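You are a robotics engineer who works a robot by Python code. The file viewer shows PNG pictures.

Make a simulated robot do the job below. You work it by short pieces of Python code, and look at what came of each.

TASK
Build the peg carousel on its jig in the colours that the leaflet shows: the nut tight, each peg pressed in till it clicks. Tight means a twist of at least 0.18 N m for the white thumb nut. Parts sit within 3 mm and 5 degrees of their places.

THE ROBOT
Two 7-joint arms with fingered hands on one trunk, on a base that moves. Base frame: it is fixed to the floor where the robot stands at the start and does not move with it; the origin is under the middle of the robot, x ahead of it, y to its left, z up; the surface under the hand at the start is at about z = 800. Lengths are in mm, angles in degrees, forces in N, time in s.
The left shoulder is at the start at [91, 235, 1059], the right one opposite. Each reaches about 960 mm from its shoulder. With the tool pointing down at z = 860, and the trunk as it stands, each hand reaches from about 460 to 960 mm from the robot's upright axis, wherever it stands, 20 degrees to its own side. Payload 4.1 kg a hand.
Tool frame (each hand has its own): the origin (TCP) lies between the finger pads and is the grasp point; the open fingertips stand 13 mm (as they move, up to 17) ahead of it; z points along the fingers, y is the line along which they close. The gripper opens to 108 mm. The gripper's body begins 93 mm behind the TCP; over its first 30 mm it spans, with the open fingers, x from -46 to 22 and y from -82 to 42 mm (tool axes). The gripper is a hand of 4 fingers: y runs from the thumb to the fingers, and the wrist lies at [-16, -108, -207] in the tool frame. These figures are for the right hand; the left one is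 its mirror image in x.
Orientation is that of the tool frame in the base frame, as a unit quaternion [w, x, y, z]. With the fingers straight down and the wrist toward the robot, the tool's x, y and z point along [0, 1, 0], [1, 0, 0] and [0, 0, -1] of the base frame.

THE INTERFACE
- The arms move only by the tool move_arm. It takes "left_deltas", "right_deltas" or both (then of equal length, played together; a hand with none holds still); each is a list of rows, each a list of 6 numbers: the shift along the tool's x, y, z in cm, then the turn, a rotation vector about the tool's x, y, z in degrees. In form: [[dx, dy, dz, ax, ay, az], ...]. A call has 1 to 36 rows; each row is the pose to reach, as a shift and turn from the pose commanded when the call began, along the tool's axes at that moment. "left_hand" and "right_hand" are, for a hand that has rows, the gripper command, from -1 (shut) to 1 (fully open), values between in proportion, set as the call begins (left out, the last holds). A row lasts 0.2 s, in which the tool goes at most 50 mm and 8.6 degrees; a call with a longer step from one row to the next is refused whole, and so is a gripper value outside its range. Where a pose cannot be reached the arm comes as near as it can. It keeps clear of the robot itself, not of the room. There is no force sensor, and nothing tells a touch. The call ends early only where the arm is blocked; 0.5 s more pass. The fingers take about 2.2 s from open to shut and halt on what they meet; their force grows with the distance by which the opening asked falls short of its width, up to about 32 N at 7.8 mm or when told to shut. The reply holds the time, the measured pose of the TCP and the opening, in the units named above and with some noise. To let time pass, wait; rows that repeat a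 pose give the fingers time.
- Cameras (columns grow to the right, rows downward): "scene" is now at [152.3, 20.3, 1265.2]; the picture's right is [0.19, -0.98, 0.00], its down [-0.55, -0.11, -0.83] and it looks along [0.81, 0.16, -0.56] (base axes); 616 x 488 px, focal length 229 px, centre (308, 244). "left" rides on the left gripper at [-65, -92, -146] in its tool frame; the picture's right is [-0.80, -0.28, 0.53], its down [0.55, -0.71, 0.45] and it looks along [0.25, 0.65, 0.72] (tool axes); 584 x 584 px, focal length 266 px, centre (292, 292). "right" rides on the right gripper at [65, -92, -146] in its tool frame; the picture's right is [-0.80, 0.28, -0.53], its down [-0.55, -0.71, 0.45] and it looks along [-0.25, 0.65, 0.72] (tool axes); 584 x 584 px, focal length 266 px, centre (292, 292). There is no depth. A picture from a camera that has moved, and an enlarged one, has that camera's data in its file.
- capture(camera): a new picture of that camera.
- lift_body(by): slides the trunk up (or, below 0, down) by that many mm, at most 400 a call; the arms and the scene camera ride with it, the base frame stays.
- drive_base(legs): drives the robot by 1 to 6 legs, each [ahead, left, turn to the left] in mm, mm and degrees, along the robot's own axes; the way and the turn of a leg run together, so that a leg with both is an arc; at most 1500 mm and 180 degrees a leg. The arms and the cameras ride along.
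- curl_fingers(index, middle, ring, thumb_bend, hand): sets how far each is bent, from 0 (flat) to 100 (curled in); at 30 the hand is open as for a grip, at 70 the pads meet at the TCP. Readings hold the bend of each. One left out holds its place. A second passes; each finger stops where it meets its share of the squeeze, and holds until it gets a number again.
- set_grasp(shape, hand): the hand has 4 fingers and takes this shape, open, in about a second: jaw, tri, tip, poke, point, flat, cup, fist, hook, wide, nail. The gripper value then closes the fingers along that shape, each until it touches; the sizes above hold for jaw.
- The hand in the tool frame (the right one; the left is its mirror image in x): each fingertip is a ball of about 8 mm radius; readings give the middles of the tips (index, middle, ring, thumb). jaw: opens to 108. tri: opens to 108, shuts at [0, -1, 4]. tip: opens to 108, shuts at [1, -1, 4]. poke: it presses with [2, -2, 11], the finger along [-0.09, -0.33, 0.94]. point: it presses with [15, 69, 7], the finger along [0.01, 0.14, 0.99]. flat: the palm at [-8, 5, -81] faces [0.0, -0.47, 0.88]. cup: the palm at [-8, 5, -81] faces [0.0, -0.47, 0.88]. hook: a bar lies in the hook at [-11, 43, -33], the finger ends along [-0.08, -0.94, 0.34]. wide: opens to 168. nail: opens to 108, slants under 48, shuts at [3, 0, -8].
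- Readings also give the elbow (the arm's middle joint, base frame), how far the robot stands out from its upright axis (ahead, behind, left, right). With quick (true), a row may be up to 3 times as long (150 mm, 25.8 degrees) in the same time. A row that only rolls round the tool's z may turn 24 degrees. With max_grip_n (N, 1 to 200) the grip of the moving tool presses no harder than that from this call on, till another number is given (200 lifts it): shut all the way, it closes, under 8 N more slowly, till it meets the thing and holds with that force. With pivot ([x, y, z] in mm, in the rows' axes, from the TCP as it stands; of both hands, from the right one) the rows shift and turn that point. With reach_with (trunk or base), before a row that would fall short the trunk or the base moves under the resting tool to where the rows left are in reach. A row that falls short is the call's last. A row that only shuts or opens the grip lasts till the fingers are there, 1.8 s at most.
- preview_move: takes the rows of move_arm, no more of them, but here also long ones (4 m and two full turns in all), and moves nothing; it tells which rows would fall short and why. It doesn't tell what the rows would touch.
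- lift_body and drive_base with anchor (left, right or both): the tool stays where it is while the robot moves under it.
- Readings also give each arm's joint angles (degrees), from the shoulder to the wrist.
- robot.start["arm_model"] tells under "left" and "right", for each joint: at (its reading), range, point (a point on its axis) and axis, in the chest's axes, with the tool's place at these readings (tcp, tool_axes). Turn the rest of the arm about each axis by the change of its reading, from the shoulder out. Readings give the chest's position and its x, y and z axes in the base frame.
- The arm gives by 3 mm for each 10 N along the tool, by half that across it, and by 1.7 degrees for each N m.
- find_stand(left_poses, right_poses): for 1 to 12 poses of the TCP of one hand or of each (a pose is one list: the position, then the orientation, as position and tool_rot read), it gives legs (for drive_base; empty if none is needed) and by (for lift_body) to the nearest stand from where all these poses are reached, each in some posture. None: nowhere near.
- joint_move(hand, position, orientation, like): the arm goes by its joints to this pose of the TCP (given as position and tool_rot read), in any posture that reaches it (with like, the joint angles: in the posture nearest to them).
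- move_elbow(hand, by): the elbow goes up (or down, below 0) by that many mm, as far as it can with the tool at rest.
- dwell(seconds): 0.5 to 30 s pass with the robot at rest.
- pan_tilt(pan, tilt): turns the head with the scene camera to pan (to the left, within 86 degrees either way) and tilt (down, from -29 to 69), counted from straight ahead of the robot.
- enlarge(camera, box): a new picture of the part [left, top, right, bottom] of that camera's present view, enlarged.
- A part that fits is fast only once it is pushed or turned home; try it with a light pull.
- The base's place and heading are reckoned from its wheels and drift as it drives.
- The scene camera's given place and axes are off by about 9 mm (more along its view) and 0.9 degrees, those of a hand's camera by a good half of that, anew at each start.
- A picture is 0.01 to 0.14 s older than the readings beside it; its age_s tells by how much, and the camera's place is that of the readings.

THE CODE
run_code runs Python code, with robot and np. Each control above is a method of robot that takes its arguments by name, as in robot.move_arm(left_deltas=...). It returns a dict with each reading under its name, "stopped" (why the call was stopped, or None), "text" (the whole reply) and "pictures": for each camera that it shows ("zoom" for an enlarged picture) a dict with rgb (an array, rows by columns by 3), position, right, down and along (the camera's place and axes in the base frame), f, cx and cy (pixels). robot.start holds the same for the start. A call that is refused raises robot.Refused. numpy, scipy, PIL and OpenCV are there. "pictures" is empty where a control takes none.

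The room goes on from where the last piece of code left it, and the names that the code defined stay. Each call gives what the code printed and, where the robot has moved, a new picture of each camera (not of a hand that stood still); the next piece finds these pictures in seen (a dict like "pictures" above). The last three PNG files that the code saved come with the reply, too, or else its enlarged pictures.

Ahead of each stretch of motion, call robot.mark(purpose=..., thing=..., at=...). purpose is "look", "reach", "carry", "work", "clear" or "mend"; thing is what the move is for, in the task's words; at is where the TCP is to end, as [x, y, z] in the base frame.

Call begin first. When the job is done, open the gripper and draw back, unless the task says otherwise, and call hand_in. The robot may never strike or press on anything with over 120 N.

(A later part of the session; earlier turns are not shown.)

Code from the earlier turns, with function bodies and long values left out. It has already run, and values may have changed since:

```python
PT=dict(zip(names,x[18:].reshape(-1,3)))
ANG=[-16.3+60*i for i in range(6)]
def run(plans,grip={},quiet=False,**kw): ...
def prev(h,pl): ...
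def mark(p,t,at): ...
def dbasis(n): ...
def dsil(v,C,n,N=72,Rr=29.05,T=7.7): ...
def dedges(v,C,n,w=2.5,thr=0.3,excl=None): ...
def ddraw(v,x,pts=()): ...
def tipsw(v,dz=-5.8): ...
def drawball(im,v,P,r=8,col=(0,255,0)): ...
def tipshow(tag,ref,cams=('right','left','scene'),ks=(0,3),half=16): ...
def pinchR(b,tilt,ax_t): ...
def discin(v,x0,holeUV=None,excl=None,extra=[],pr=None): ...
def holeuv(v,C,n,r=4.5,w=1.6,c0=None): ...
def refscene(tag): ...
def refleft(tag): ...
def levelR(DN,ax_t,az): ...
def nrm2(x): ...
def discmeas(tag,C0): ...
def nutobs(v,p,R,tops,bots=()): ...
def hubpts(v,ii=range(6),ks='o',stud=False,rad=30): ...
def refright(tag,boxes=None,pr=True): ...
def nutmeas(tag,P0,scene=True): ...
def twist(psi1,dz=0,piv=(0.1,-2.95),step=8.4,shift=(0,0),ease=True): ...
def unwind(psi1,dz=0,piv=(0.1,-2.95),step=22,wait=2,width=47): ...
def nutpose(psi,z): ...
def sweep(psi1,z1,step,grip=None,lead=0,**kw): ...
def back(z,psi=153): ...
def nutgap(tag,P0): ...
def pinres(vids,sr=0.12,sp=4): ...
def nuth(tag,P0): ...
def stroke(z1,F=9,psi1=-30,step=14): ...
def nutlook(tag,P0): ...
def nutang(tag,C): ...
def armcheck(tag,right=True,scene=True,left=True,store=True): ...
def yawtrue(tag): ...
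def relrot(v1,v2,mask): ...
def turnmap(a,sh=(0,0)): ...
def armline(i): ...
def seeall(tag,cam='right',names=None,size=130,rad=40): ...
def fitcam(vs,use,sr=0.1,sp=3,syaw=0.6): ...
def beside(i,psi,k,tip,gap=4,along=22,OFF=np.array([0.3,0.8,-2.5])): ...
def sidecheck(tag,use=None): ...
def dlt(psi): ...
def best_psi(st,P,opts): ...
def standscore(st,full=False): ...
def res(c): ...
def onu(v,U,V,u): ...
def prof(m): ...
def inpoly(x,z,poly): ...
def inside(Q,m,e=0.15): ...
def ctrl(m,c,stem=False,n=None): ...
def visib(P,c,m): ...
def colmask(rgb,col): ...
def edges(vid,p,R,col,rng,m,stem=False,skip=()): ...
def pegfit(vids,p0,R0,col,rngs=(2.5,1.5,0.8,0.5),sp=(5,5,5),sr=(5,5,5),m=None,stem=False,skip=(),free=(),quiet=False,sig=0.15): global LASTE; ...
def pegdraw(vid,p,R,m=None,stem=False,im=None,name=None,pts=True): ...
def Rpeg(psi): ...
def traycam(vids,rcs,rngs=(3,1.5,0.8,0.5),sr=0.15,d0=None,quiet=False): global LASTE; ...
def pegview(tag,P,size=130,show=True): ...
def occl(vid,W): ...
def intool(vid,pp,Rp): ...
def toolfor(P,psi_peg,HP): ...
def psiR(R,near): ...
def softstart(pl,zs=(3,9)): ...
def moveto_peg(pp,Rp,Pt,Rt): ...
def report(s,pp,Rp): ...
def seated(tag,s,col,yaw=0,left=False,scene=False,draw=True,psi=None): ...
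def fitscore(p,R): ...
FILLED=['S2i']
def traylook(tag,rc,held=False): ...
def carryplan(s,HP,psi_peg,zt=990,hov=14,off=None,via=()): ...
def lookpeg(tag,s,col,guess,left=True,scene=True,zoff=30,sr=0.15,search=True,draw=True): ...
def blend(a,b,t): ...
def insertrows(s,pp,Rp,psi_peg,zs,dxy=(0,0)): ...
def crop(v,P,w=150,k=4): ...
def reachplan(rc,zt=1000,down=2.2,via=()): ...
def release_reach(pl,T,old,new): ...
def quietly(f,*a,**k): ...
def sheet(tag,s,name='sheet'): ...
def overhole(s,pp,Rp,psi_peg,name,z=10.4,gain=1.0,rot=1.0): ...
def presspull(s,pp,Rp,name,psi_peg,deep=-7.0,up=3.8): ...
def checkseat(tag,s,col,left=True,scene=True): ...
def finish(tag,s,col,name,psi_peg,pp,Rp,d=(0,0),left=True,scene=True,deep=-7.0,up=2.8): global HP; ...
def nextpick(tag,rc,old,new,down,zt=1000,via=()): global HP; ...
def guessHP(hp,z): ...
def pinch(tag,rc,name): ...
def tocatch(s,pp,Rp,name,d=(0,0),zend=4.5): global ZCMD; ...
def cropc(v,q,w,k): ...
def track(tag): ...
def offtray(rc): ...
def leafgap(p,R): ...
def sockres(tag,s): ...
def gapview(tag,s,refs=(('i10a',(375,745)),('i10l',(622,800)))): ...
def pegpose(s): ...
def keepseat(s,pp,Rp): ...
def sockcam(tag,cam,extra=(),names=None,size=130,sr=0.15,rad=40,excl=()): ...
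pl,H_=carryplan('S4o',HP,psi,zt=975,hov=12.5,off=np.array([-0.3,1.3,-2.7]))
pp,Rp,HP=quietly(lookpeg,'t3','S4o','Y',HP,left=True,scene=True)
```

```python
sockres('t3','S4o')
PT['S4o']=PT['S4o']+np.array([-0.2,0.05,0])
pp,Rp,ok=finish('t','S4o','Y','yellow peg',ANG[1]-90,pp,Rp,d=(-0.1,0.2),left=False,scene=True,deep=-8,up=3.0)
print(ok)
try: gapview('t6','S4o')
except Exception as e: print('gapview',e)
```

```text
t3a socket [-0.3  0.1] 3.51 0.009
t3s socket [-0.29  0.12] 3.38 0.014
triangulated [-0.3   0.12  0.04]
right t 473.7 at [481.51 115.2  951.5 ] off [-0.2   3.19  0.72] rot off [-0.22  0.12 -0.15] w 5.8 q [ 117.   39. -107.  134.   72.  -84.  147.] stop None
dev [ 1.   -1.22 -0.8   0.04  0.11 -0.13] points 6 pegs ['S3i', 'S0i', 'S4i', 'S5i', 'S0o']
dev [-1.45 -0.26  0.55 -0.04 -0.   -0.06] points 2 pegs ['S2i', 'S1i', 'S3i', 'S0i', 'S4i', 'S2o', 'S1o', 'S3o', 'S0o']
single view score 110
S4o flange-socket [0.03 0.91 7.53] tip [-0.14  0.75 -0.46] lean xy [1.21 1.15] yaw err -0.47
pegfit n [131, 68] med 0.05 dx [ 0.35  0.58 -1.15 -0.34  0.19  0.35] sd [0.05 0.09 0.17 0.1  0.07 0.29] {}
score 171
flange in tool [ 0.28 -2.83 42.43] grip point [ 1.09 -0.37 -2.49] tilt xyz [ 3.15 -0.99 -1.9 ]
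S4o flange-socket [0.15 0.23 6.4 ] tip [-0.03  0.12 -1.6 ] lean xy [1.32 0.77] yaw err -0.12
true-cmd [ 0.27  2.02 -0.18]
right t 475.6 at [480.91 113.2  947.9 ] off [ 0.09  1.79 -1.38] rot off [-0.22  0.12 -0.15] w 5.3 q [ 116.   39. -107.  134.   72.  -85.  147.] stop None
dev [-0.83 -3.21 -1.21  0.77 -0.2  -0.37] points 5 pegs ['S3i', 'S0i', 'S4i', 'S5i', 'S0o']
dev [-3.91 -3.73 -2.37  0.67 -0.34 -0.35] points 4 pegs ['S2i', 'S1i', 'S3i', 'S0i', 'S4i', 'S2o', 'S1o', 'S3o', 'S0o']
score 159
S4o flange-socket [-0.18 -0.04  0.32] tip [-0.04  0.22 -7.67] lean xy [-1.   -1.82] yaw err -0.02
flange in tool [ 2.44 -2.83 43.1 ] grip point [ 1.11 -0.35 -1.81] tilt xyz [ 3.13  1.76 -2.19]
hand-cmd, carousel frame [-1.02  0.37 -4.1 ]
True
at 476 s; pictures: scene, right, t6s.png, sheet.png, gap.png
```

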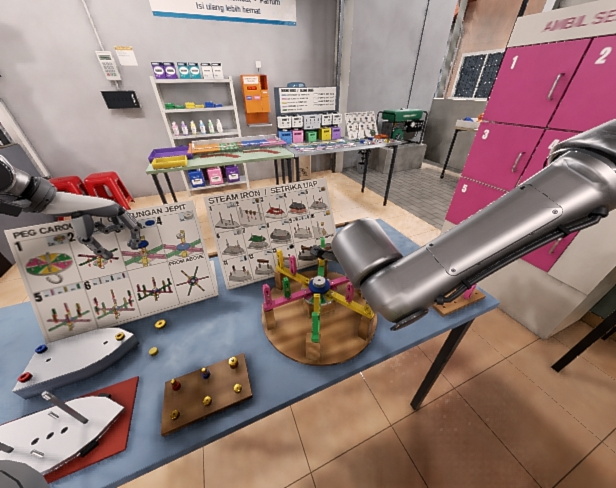

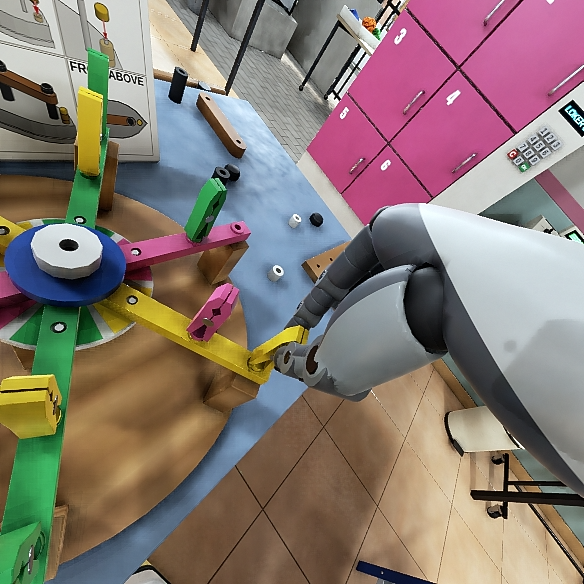

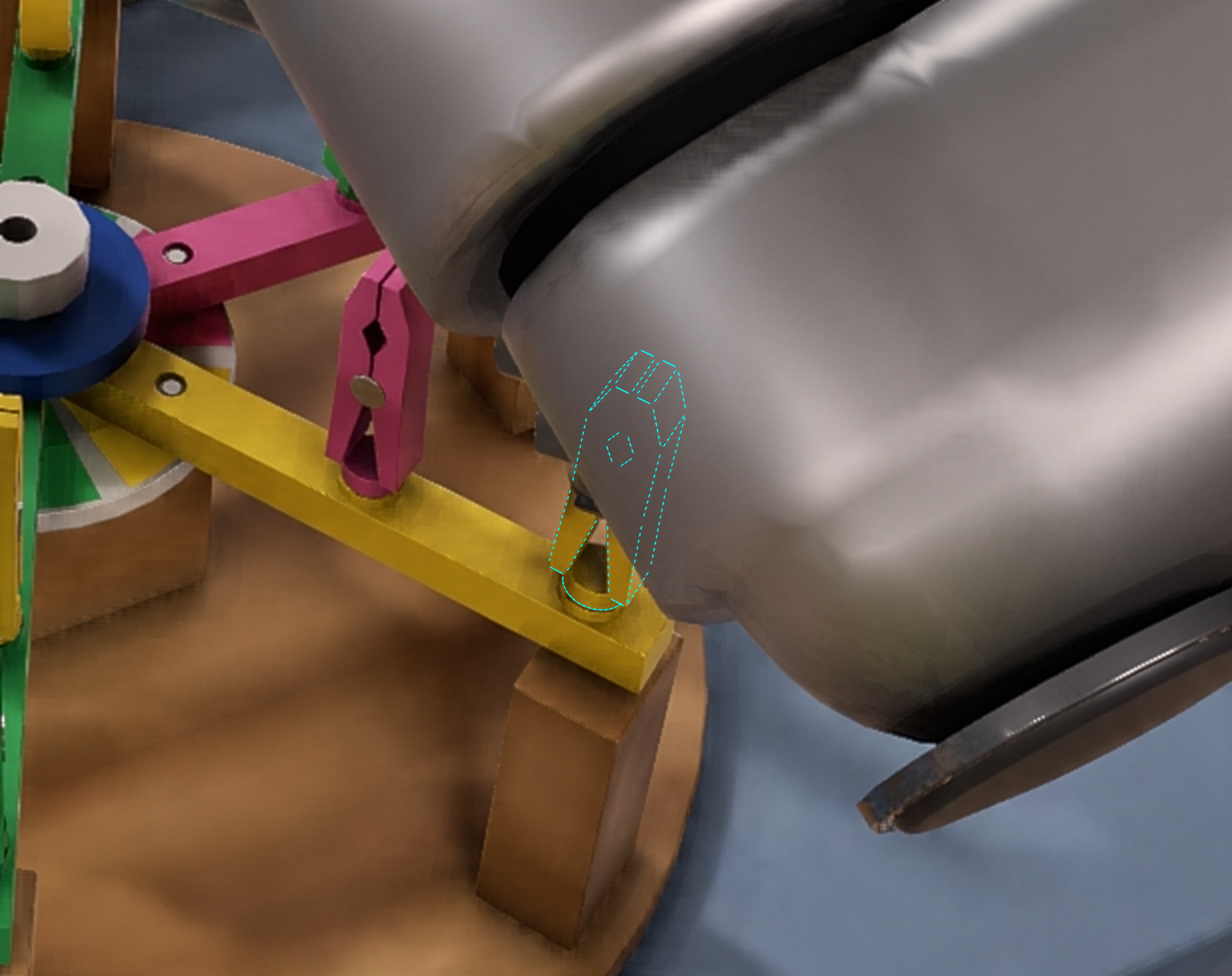

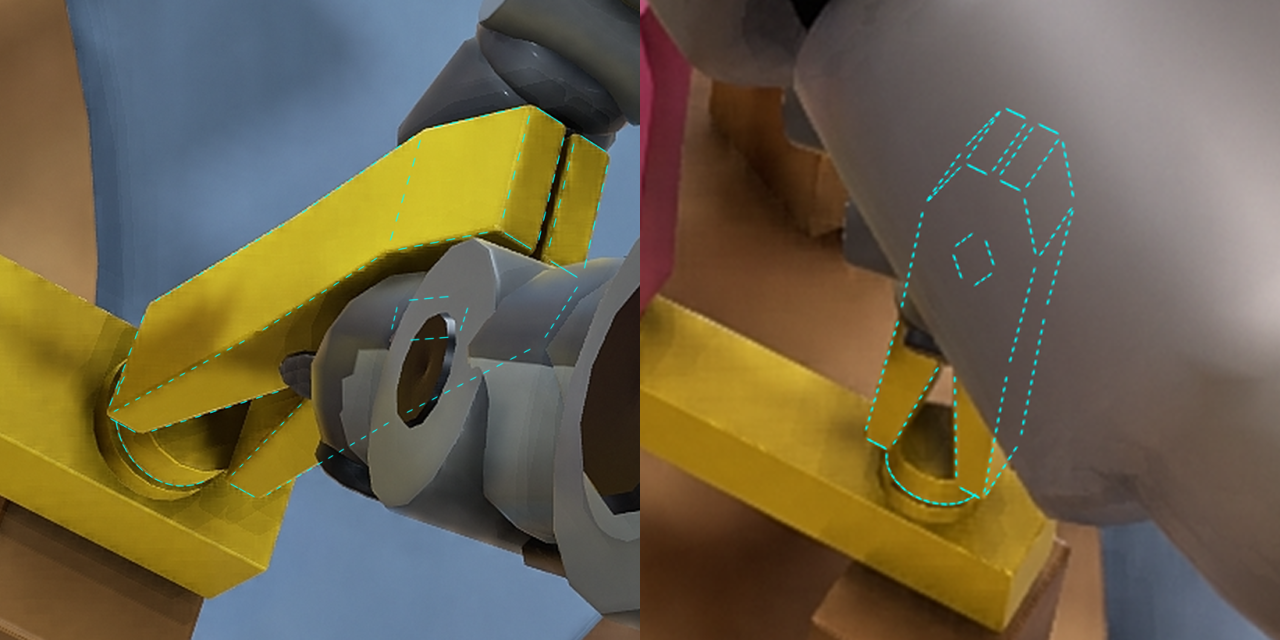

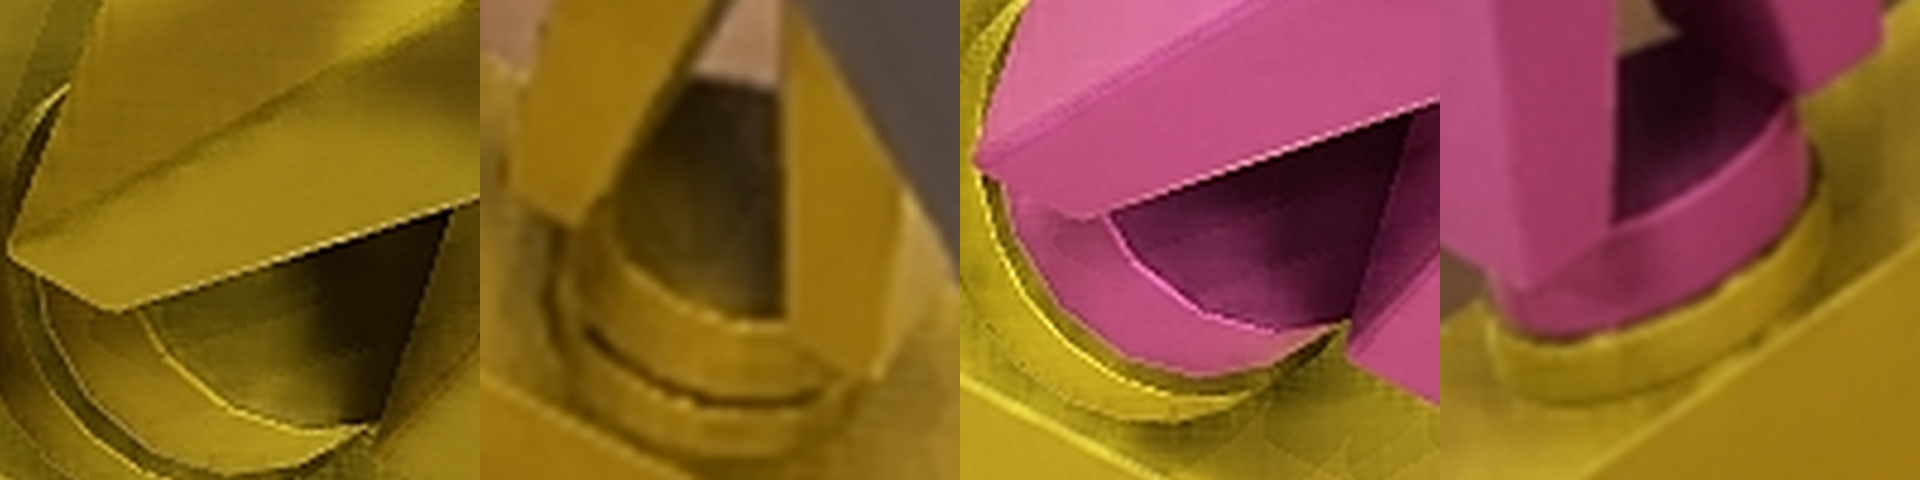

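```python
keepseat('S4o',pp,Rp); FILLED.append('S4o')
rc=(2,2)
ok=nextpick('u',rc,'yellow peg','pink peg',down=2.6,zt=995)
print(ok)
track('u2S')
```

```text
22 every row is in reach
right t 480.4 at [ 542.75 -226.54  863.9 ] off [-1.72  1.17 -2.3 ] rot off [-0.18  0.14 -0.18] w 21.8 q [  98.   71. -118.  100.   98.  -20.   10.] stop None
[[0.3, 18.1, 4.2], [-9.8, -4.0, -51.6], [-26.9, -7.1, -60.2], [-2.0, -19.4, 3.0]]
traycam dev [ 0.02 -0.09  0.6   0.03 -0.04 -0.07] n [143] med 0.06
true-cmd [-1.64  1.02 -1.63]
score 125 peg moved [ 0.    0.02 -0.03]
flange in tool [-0.51 -2.28 44.4 ] grip point [-0.61 -2.39 -0.6 ] tilt xyz [-0.15  0.14 -0.3 ]
right t 481.5 at [ 542.75 -226.64  864.1 ] off [-1.72  1.07 -2.1 ] rot off [-0.18  0.14 -0.18] w 10.3 q [  98.   72. -118.  100.   98.  -20.   10.] stop None
[[1.6, 10.6, 3.8], [-9.4, -3.4, -51.9], [-26.5, -7.3, -62.1], [0.7, -11.9, 2.6]] [68.0, 94.0, 96.0, 66.0]
true-cmd [-1.72  1.07 -2.1 ]
score 97 peg moved [-0.59  0.19  0.05]
flange in tool [-0.26 -2.71 43.86] grip point [-0.2  -1.62 -1.13] tilt xyz [ 1.39 -0.06 -0.58]
[-0.07 -3.16 43.46]
True
dev [-3.1   1.14 -0.42  0.18 -0.12 -0.3 ] points 4 pegs ['S2i', 'S1i', 'S3i', 'S0i', 'S4i', 'S5i', 'S2o', 'S1o', 'S3o', 'S0o', 'S4o']
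turned 0.3 ANG0 -15.62
at 482 s; pictures: scene, right, u1a.png, u2a.png
```

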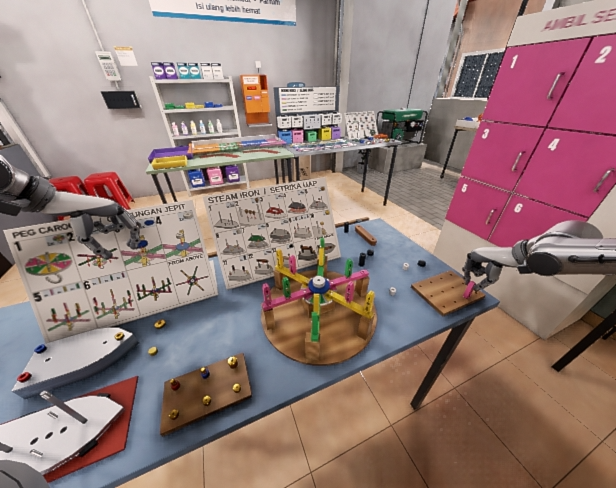

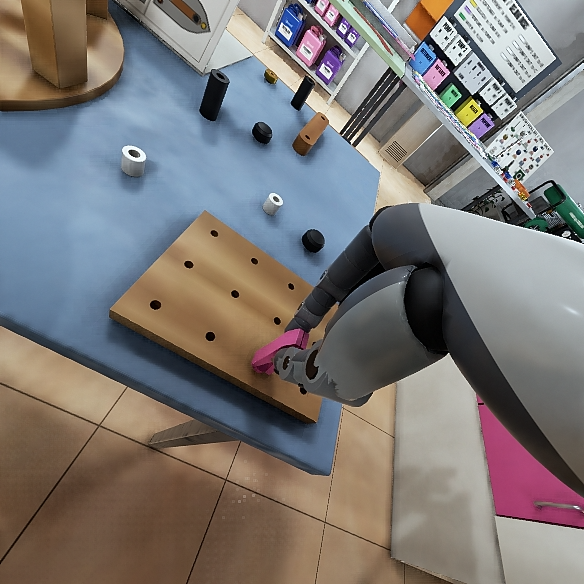

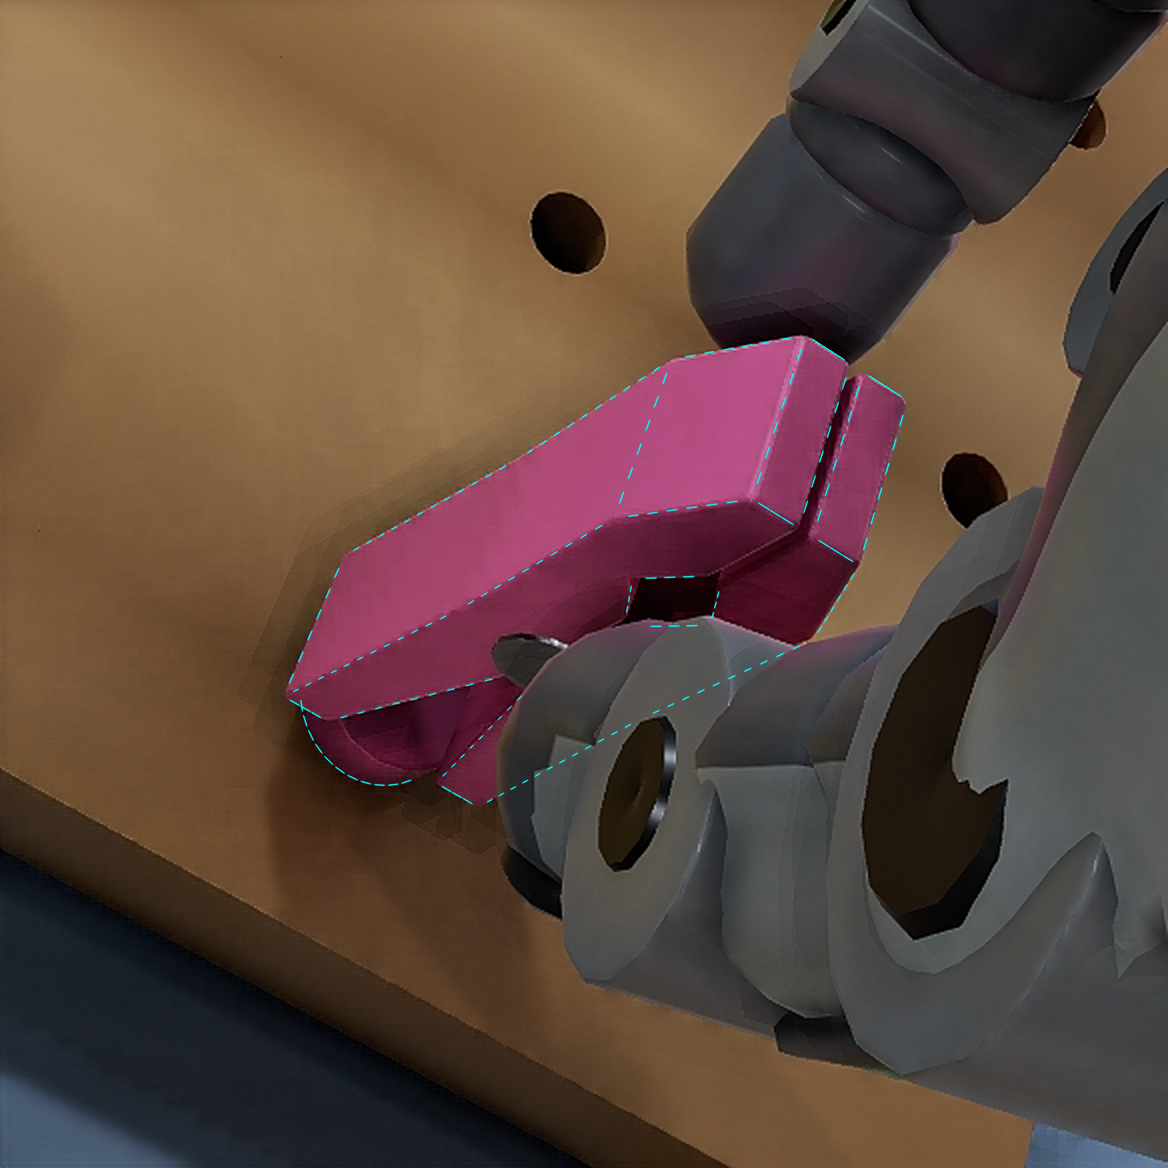

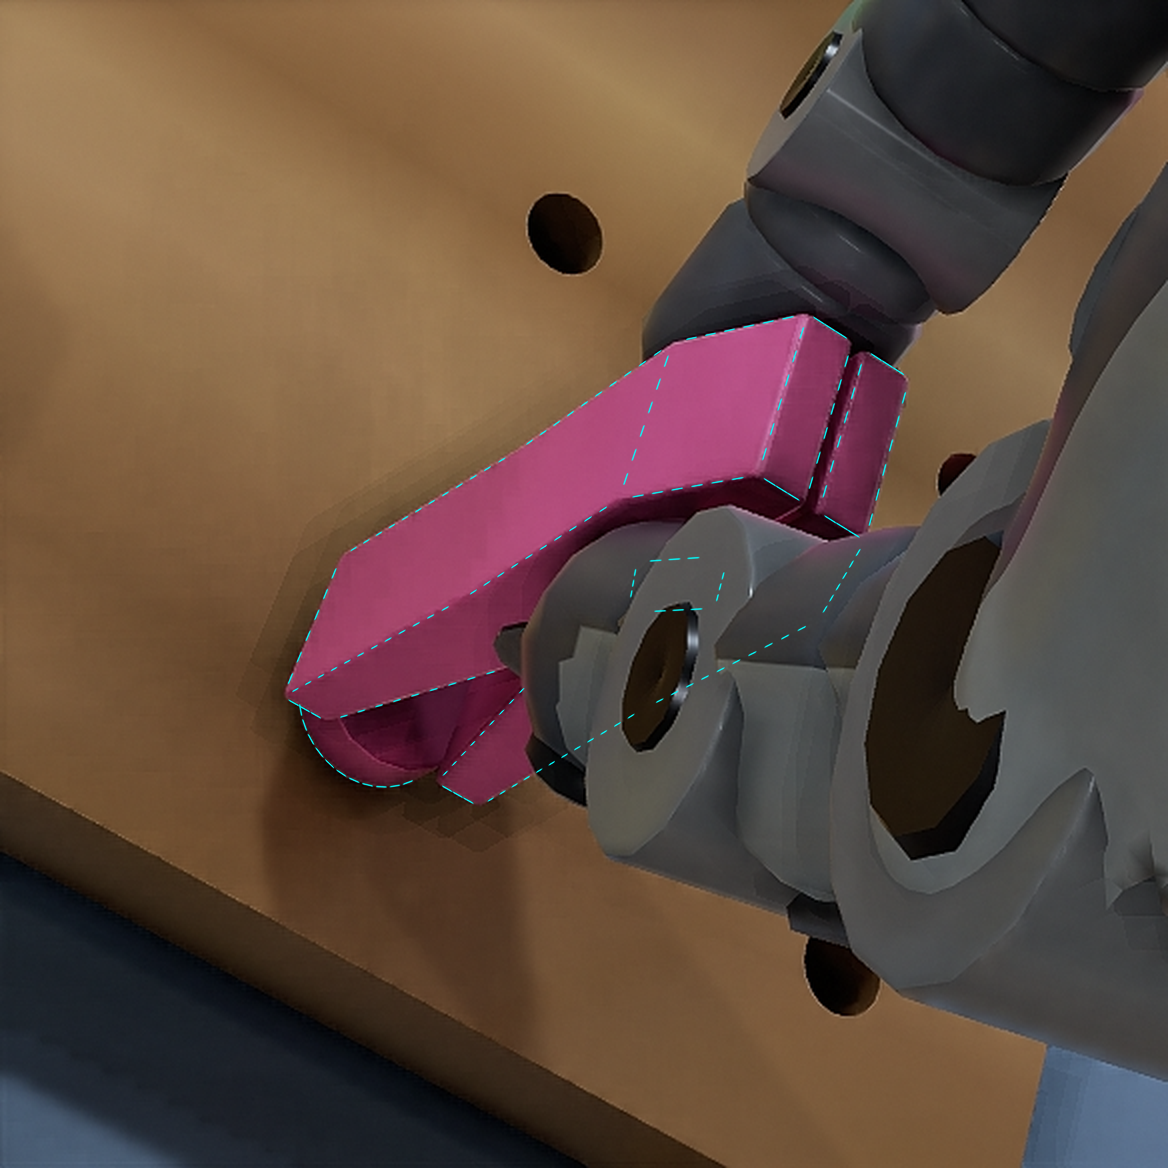

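```python
psi=ANG[5]-270
pl,H_=carryplan('S5o',HP,psi,zt=975,hov=12.5,off=np.array([-0.5,1.5,-2.3]))
prev('right',pl)
for x in pl[0]:
    p=np.asarray(x[0]); 
    print(np.round(p,1), round(min(np.linalg.norm((p-PT[s])[:2]) for s in FILLED),1))
print(pl[1], H_, psi)
print({k:np.round(PT[k],1) for k in FILLED})
```

```text
16 rows; every row is in reach
right fingertips at the last pose, as now bent (base frame): [[622.0, 80.0, 955.0], [608.0, 67.0, 1012.0], [609.0, 49.0, 1020.0], [601.0, 74.0, 955.0]]
[ 544.5 -227.7  869.2] 347.2
[ 544.5 -227.7  875.2] 347.2
[ 544.5 -227.7  883.6] 347.2
[ 544.5 -227.7  905.4] 347.2
[ 544.6 -227.   935.9] 346.5
[ 548.9 -209.2  967.8] 329.9
[ 557.6 -172.5  975.9] 296.2
[ 566.7 -134.4  976.5] 260.8
[575.8 -96.3 977.2] 221.8
[584.9 -58.1 977.8] 182.9
[594.  -20.  978.4] 144.1
[602.9  17.  979.1] 106.8
[610.   46.7 978.6] 77.4
[614.9  67.4 974.3] 57.7
[616.5  74.1 964.4] 51.5
[616.5  74.1 960. ] 51.5
13.001408221181691 [616.    75.56 957.73] 14.38292931443766
{'S2i': array([558.6, 298.8, 901.7]), 'S1i': array([646.4, 273.9, 901.7]), 'S3i': array([494.6, 235.6, 901.7]), 'S0i': array([668.2, 187.1, 901.7]), 'S4i': array([517.6, 148.8, 901.7]), 'S5i': array([603.2, 123.8, 901.7]), 'S2o': array([545.9, 347.3, 901.7]), 'S1o': array([681.7, 309. , 901.7]), 'S3o': array([446.2, 248.2, 901.7]), 'S0o': array([716.3, 173.4, 901.7]), 'S4o': array([481.8, 113.8, 901.7])}
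at 482 s; pictures: scene
```

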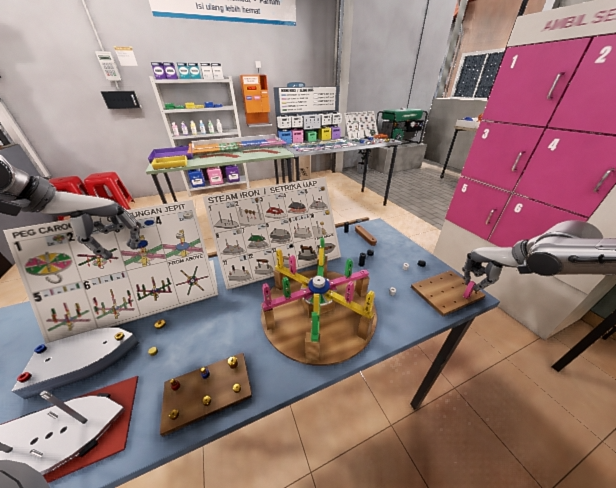

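```python
mark('carry','pink peg',H_)
run({'right':pl})
pp,Rp,HP=quietly(lookpeg,'u3','S5o','P',HP,left=True,scene=True)
sockres('u3','S5o')
sheet('u3','S5o')
```

```text
right t 485.2 at [614.32  74.6  957.9 ] off [-2.18  0.55 -2.13] rot off [ 0.03  0.3  -0.21] w 8.4 q [ 109.   50. -111.  112.   61.  -35.   72.] stop None
dev [ 0.52  0.9  -0.07 -0.01 -0.08 -0.15] points 5 pegs ['S1i', 'S0i', 'S4i', 'S5i', 'S1o', 'S0o', 'S4o']
dev [-3.1  -1.07 -0.36  0.11 -0.09 -0.04] points 3 pegs ['S2i', 'S1i', 'S3i', 'S0i', 'S4i', 'S5i', 'S2o', 'S1o', 'S3o', 'S0o', 'S4o']
dev [-0.5  -0.43 -0.36 -0.01 -0.11 -0.1 ] points 4 pegs ['S2i', 'S1i', 'S5i', 'S2o', 'S1o', 'S0o']
single view score 100
S5o flange-socket [-0.71 -0.34 12.31] tip [-0.64 -0.33  4.31] lean xy [-0.49 -0.1 ] yaw err -1.18
pegfit n [114, 147, 39] med 0.05 dx [ 0.08  0.07 -0.12 -0.05 -0.01 -0.21] sd [0.04 0.03 0.05 0.06 0.06 0.17] {}
score 266
flange in tool [-0.27 -2.59 44.06] grip point [-0.33 -1.22 -0.92] tilt xyz [ 1.74  0.09 -0.36]
S5o flange-socket [-0.62 -0.4  12.19] tip [-0.56 -0.39  4.19] lean xy [-0.44 -0.08] yaw err -1.39
true-cmd [-1.57  1.14 -2.04]
u3a socket [-0.19  0.01] 3.38 0.019
u3s socket [ 0.21 -0.23] 3.33 0.017
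u3l socket [-1.94 -0.59] 3.52 0.164
triangulated [-0.6   0.17  0.79]
at 485 s; pictures: scene, right, u3s.png, u3a.png, sheet.png
```

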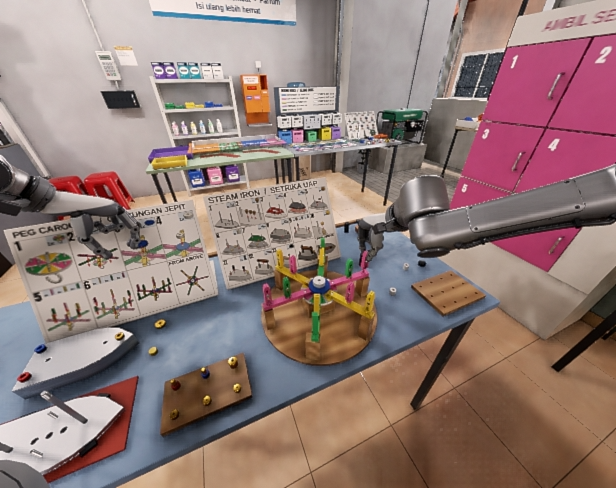

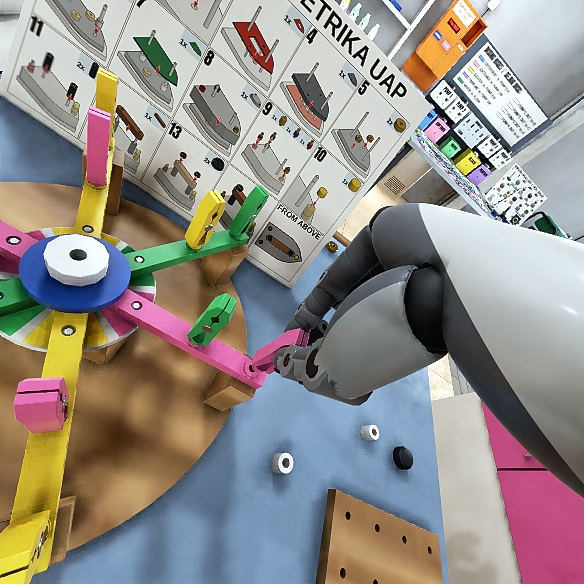

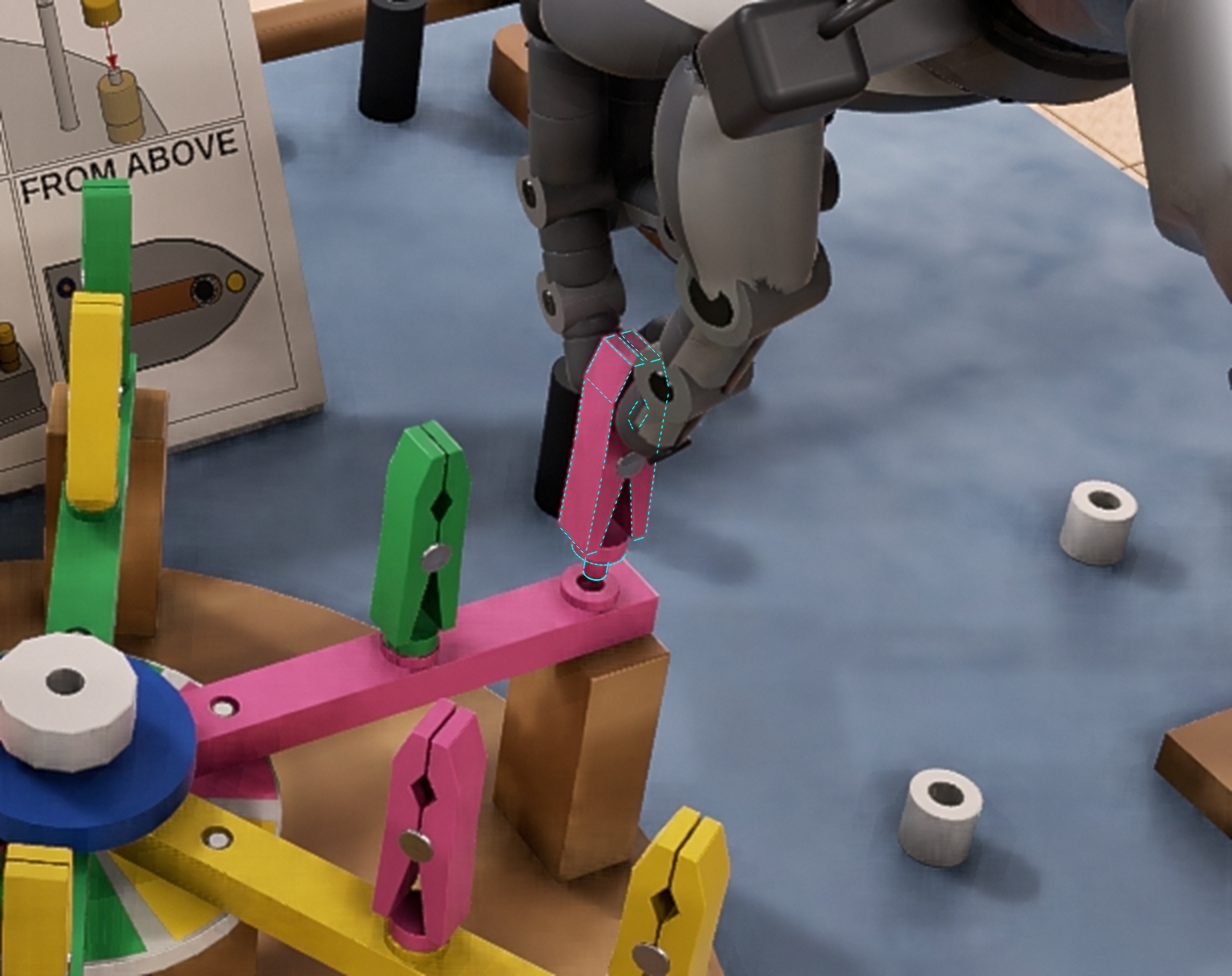

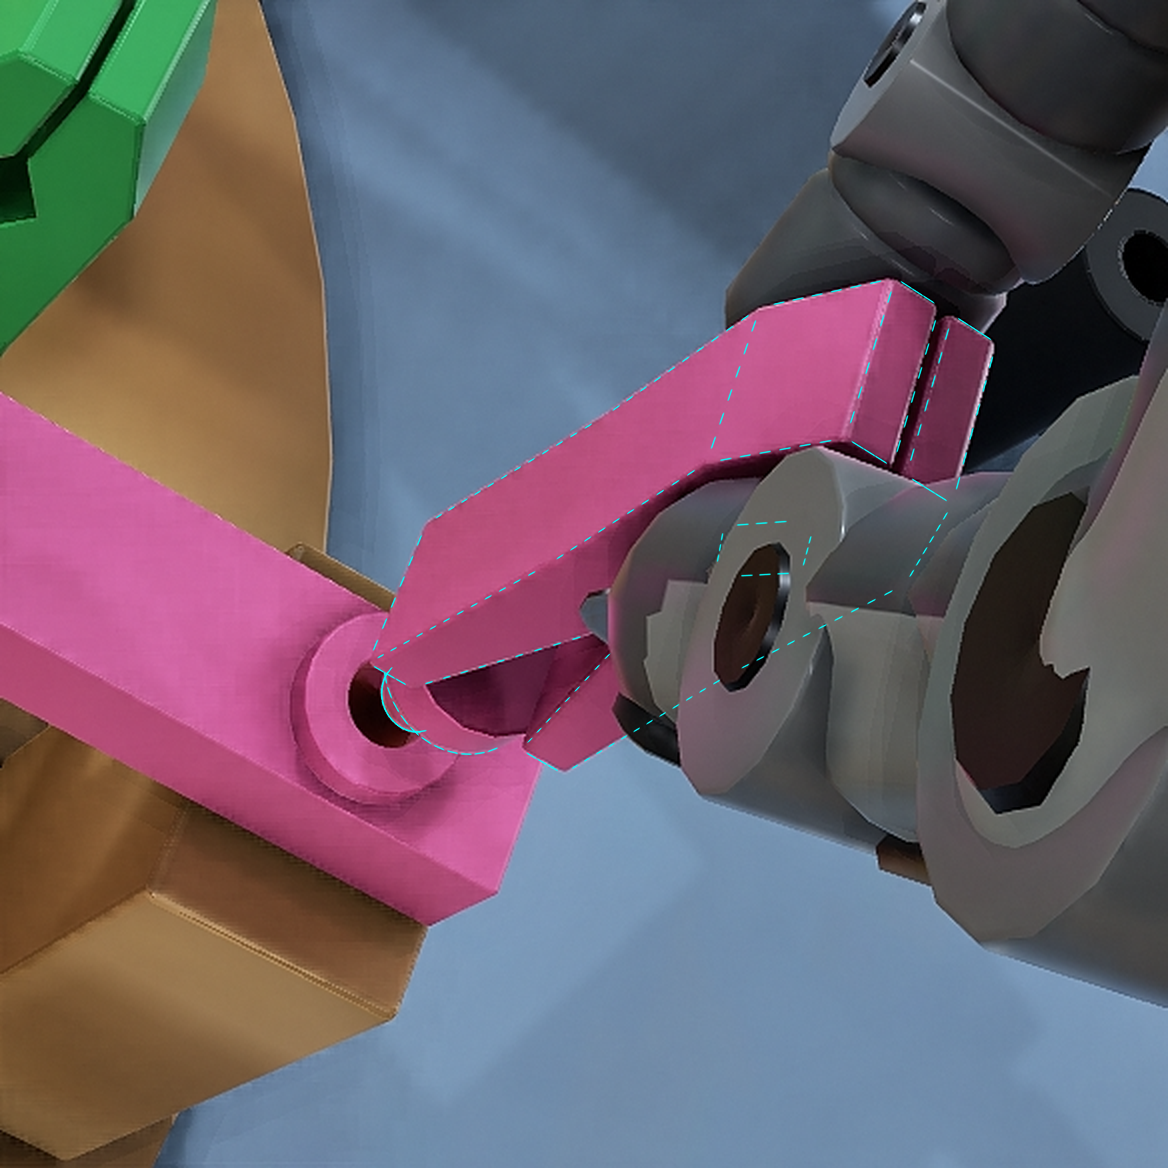

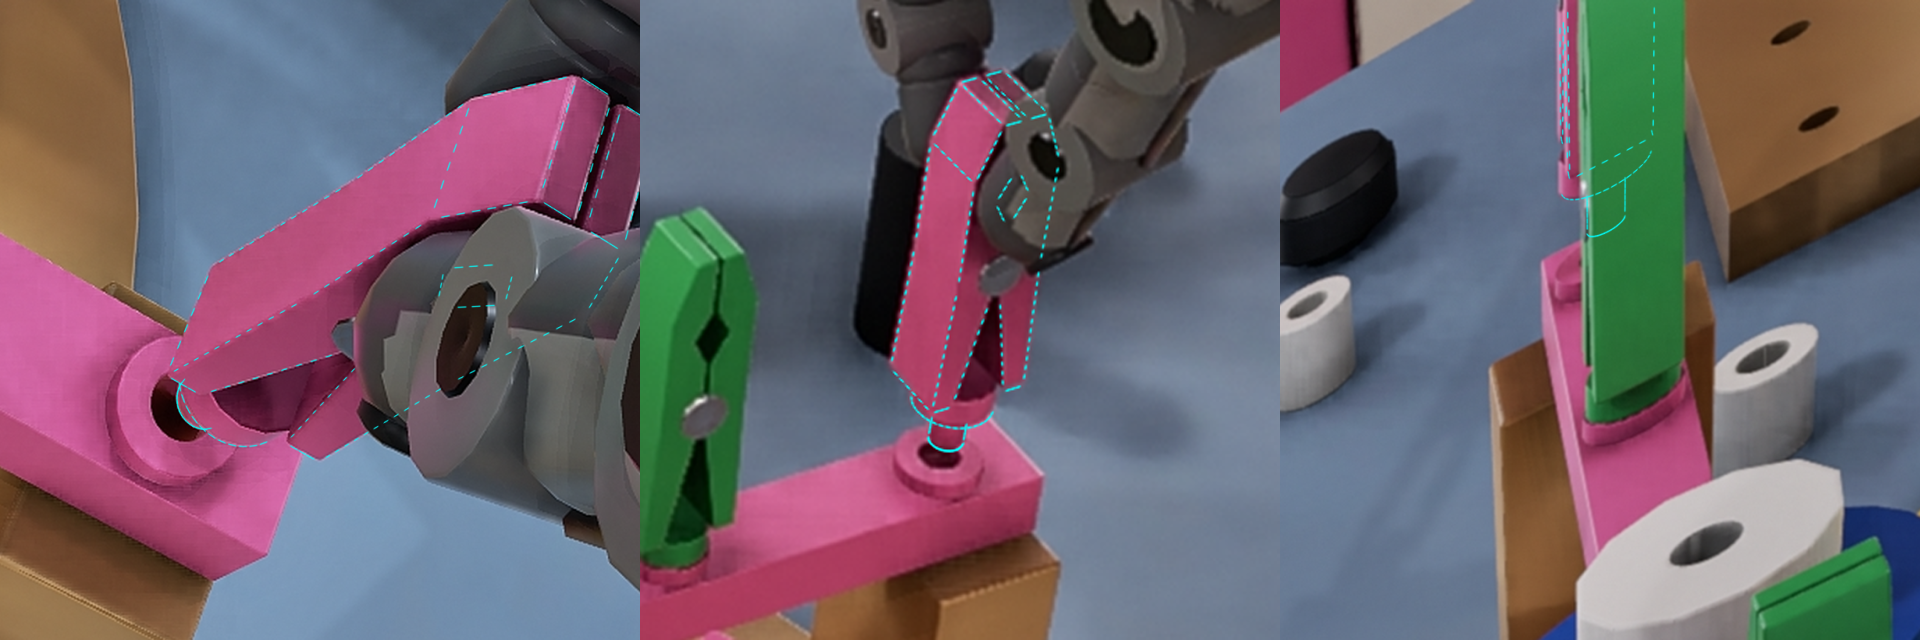

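```python
PT['S5o']=PT['S5o']+np.array([-0.3,0.0,0])
pp,Rp,ok=finish('u','S5o','P','pink peg',ANG[5]-270,pp,Rp,d=(-0.1,0.2),left=True,scene=True,deep=-8,up=3.0)
print(ok)
try: gapview('u6','S5o')
except Exception as e: print('gapview',e)
```

```text
right t 486.7 at [617.33  77.89 952.1 ] off [ 0.66  3.19 -0.24] rot off [-0.05  0.04 -0.29] w 8.4 q [ 108.   50. -111.  112.   60.  -34.   72.] stop None
dev [-1.29 -0.18 -0.55 -0.15 -0.1  -0.13] points 5 pegs ['S1i', 'S0i', 'S4i', 'S5i', 'S1o', 'S0o', 'S4o']
dev [-2.96  0.11 -0.46 -0.02 -0.08 -0.05] points 4 pegs ['S2i', 'S1i', 'S3i', 'S0i', 'S4i', 'S5i', 'S2o', 'S1o', 'S3o', 'S0o', 'S4o']
dev [-0.51  0.18 -0.97 -0.09 -0.13 -0.11] points 5 pegs ['S2i', 'S1i', 'S5i', 'S2o', 'S1o', 'S0o']
single view score 105
S5o flange-socket [-0.09  0.39  7.08] tip [-0.12  0.18 -0.91] lean xy [0.18 1.48] yaw err 0.02
pegfit n [120, 142, 45] med 0.07 dx [ 0.2   0.27 -0.52 -0.16  0.03 -0.26] sd [0.04 0.03 0.05 0.07 0.06 0.17] {}
score 243
flange in tool [-1.06 -3.75 43.49] grip point [-0.28 -1.32 -1.44] tilt xyz [ 3.1  -0.98 -0.2 ]
S5o flange-socket [0.22 0.26 6.57] tip [ 0.17  0.05 -1.43] lean xy [0.34 1.49] yaw err -0.25
true-cmd [-0.47  2.39 -0.5 ]
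right t 488.6 at [614.62  75.7  948.2 ] off [-1.72  2.06 -2.64] rot off [-0.    0.29 -0.29] w 8.8 q [ 107.   50. -111.  112.   59.  -34.   72.] stop None
dev [ 0.93 -1.09 -2.4   0.25 -0.14 -0.  ] points 5 pegs ['S1i', 'S0i', 'S4i', 'S5i', 'S1o', 'S0o', 'S4o']
dev [-2.12 -4.43  0.39  0.43  0.02  0.08] points 4 pegs ['S2i', 'S1i', 'S3i', 'S0i', 'S4i', 'S5i', 'S2o', 'S1o', 'S3o', 'S0o', 'S4o']
dev [-0.23 -2.47  2.15  0.35  0.06  0.01] points 4 pegs ['S2i', 'S1i', 'S5i', 'S2o', 'S1o', 'S0o']
score 208
S5o flange-socket [-0.13  0.06  0.01] tip [-0.22  0.15 -7.99] lean xy [ 0.61 -0.64] yaw err -0.29
flange in tool [ 0.22 -3.37 44.12] grip point [-0.31 -1.21 -0.83] tilt xyz [  -1.04    4.32 -179.94]
hand-cmd, carousel frame [-0.43  1.59 -4.94]
True
at 489 s; pictures: scene, right, u6l.png, sheet.png, gap.png
```

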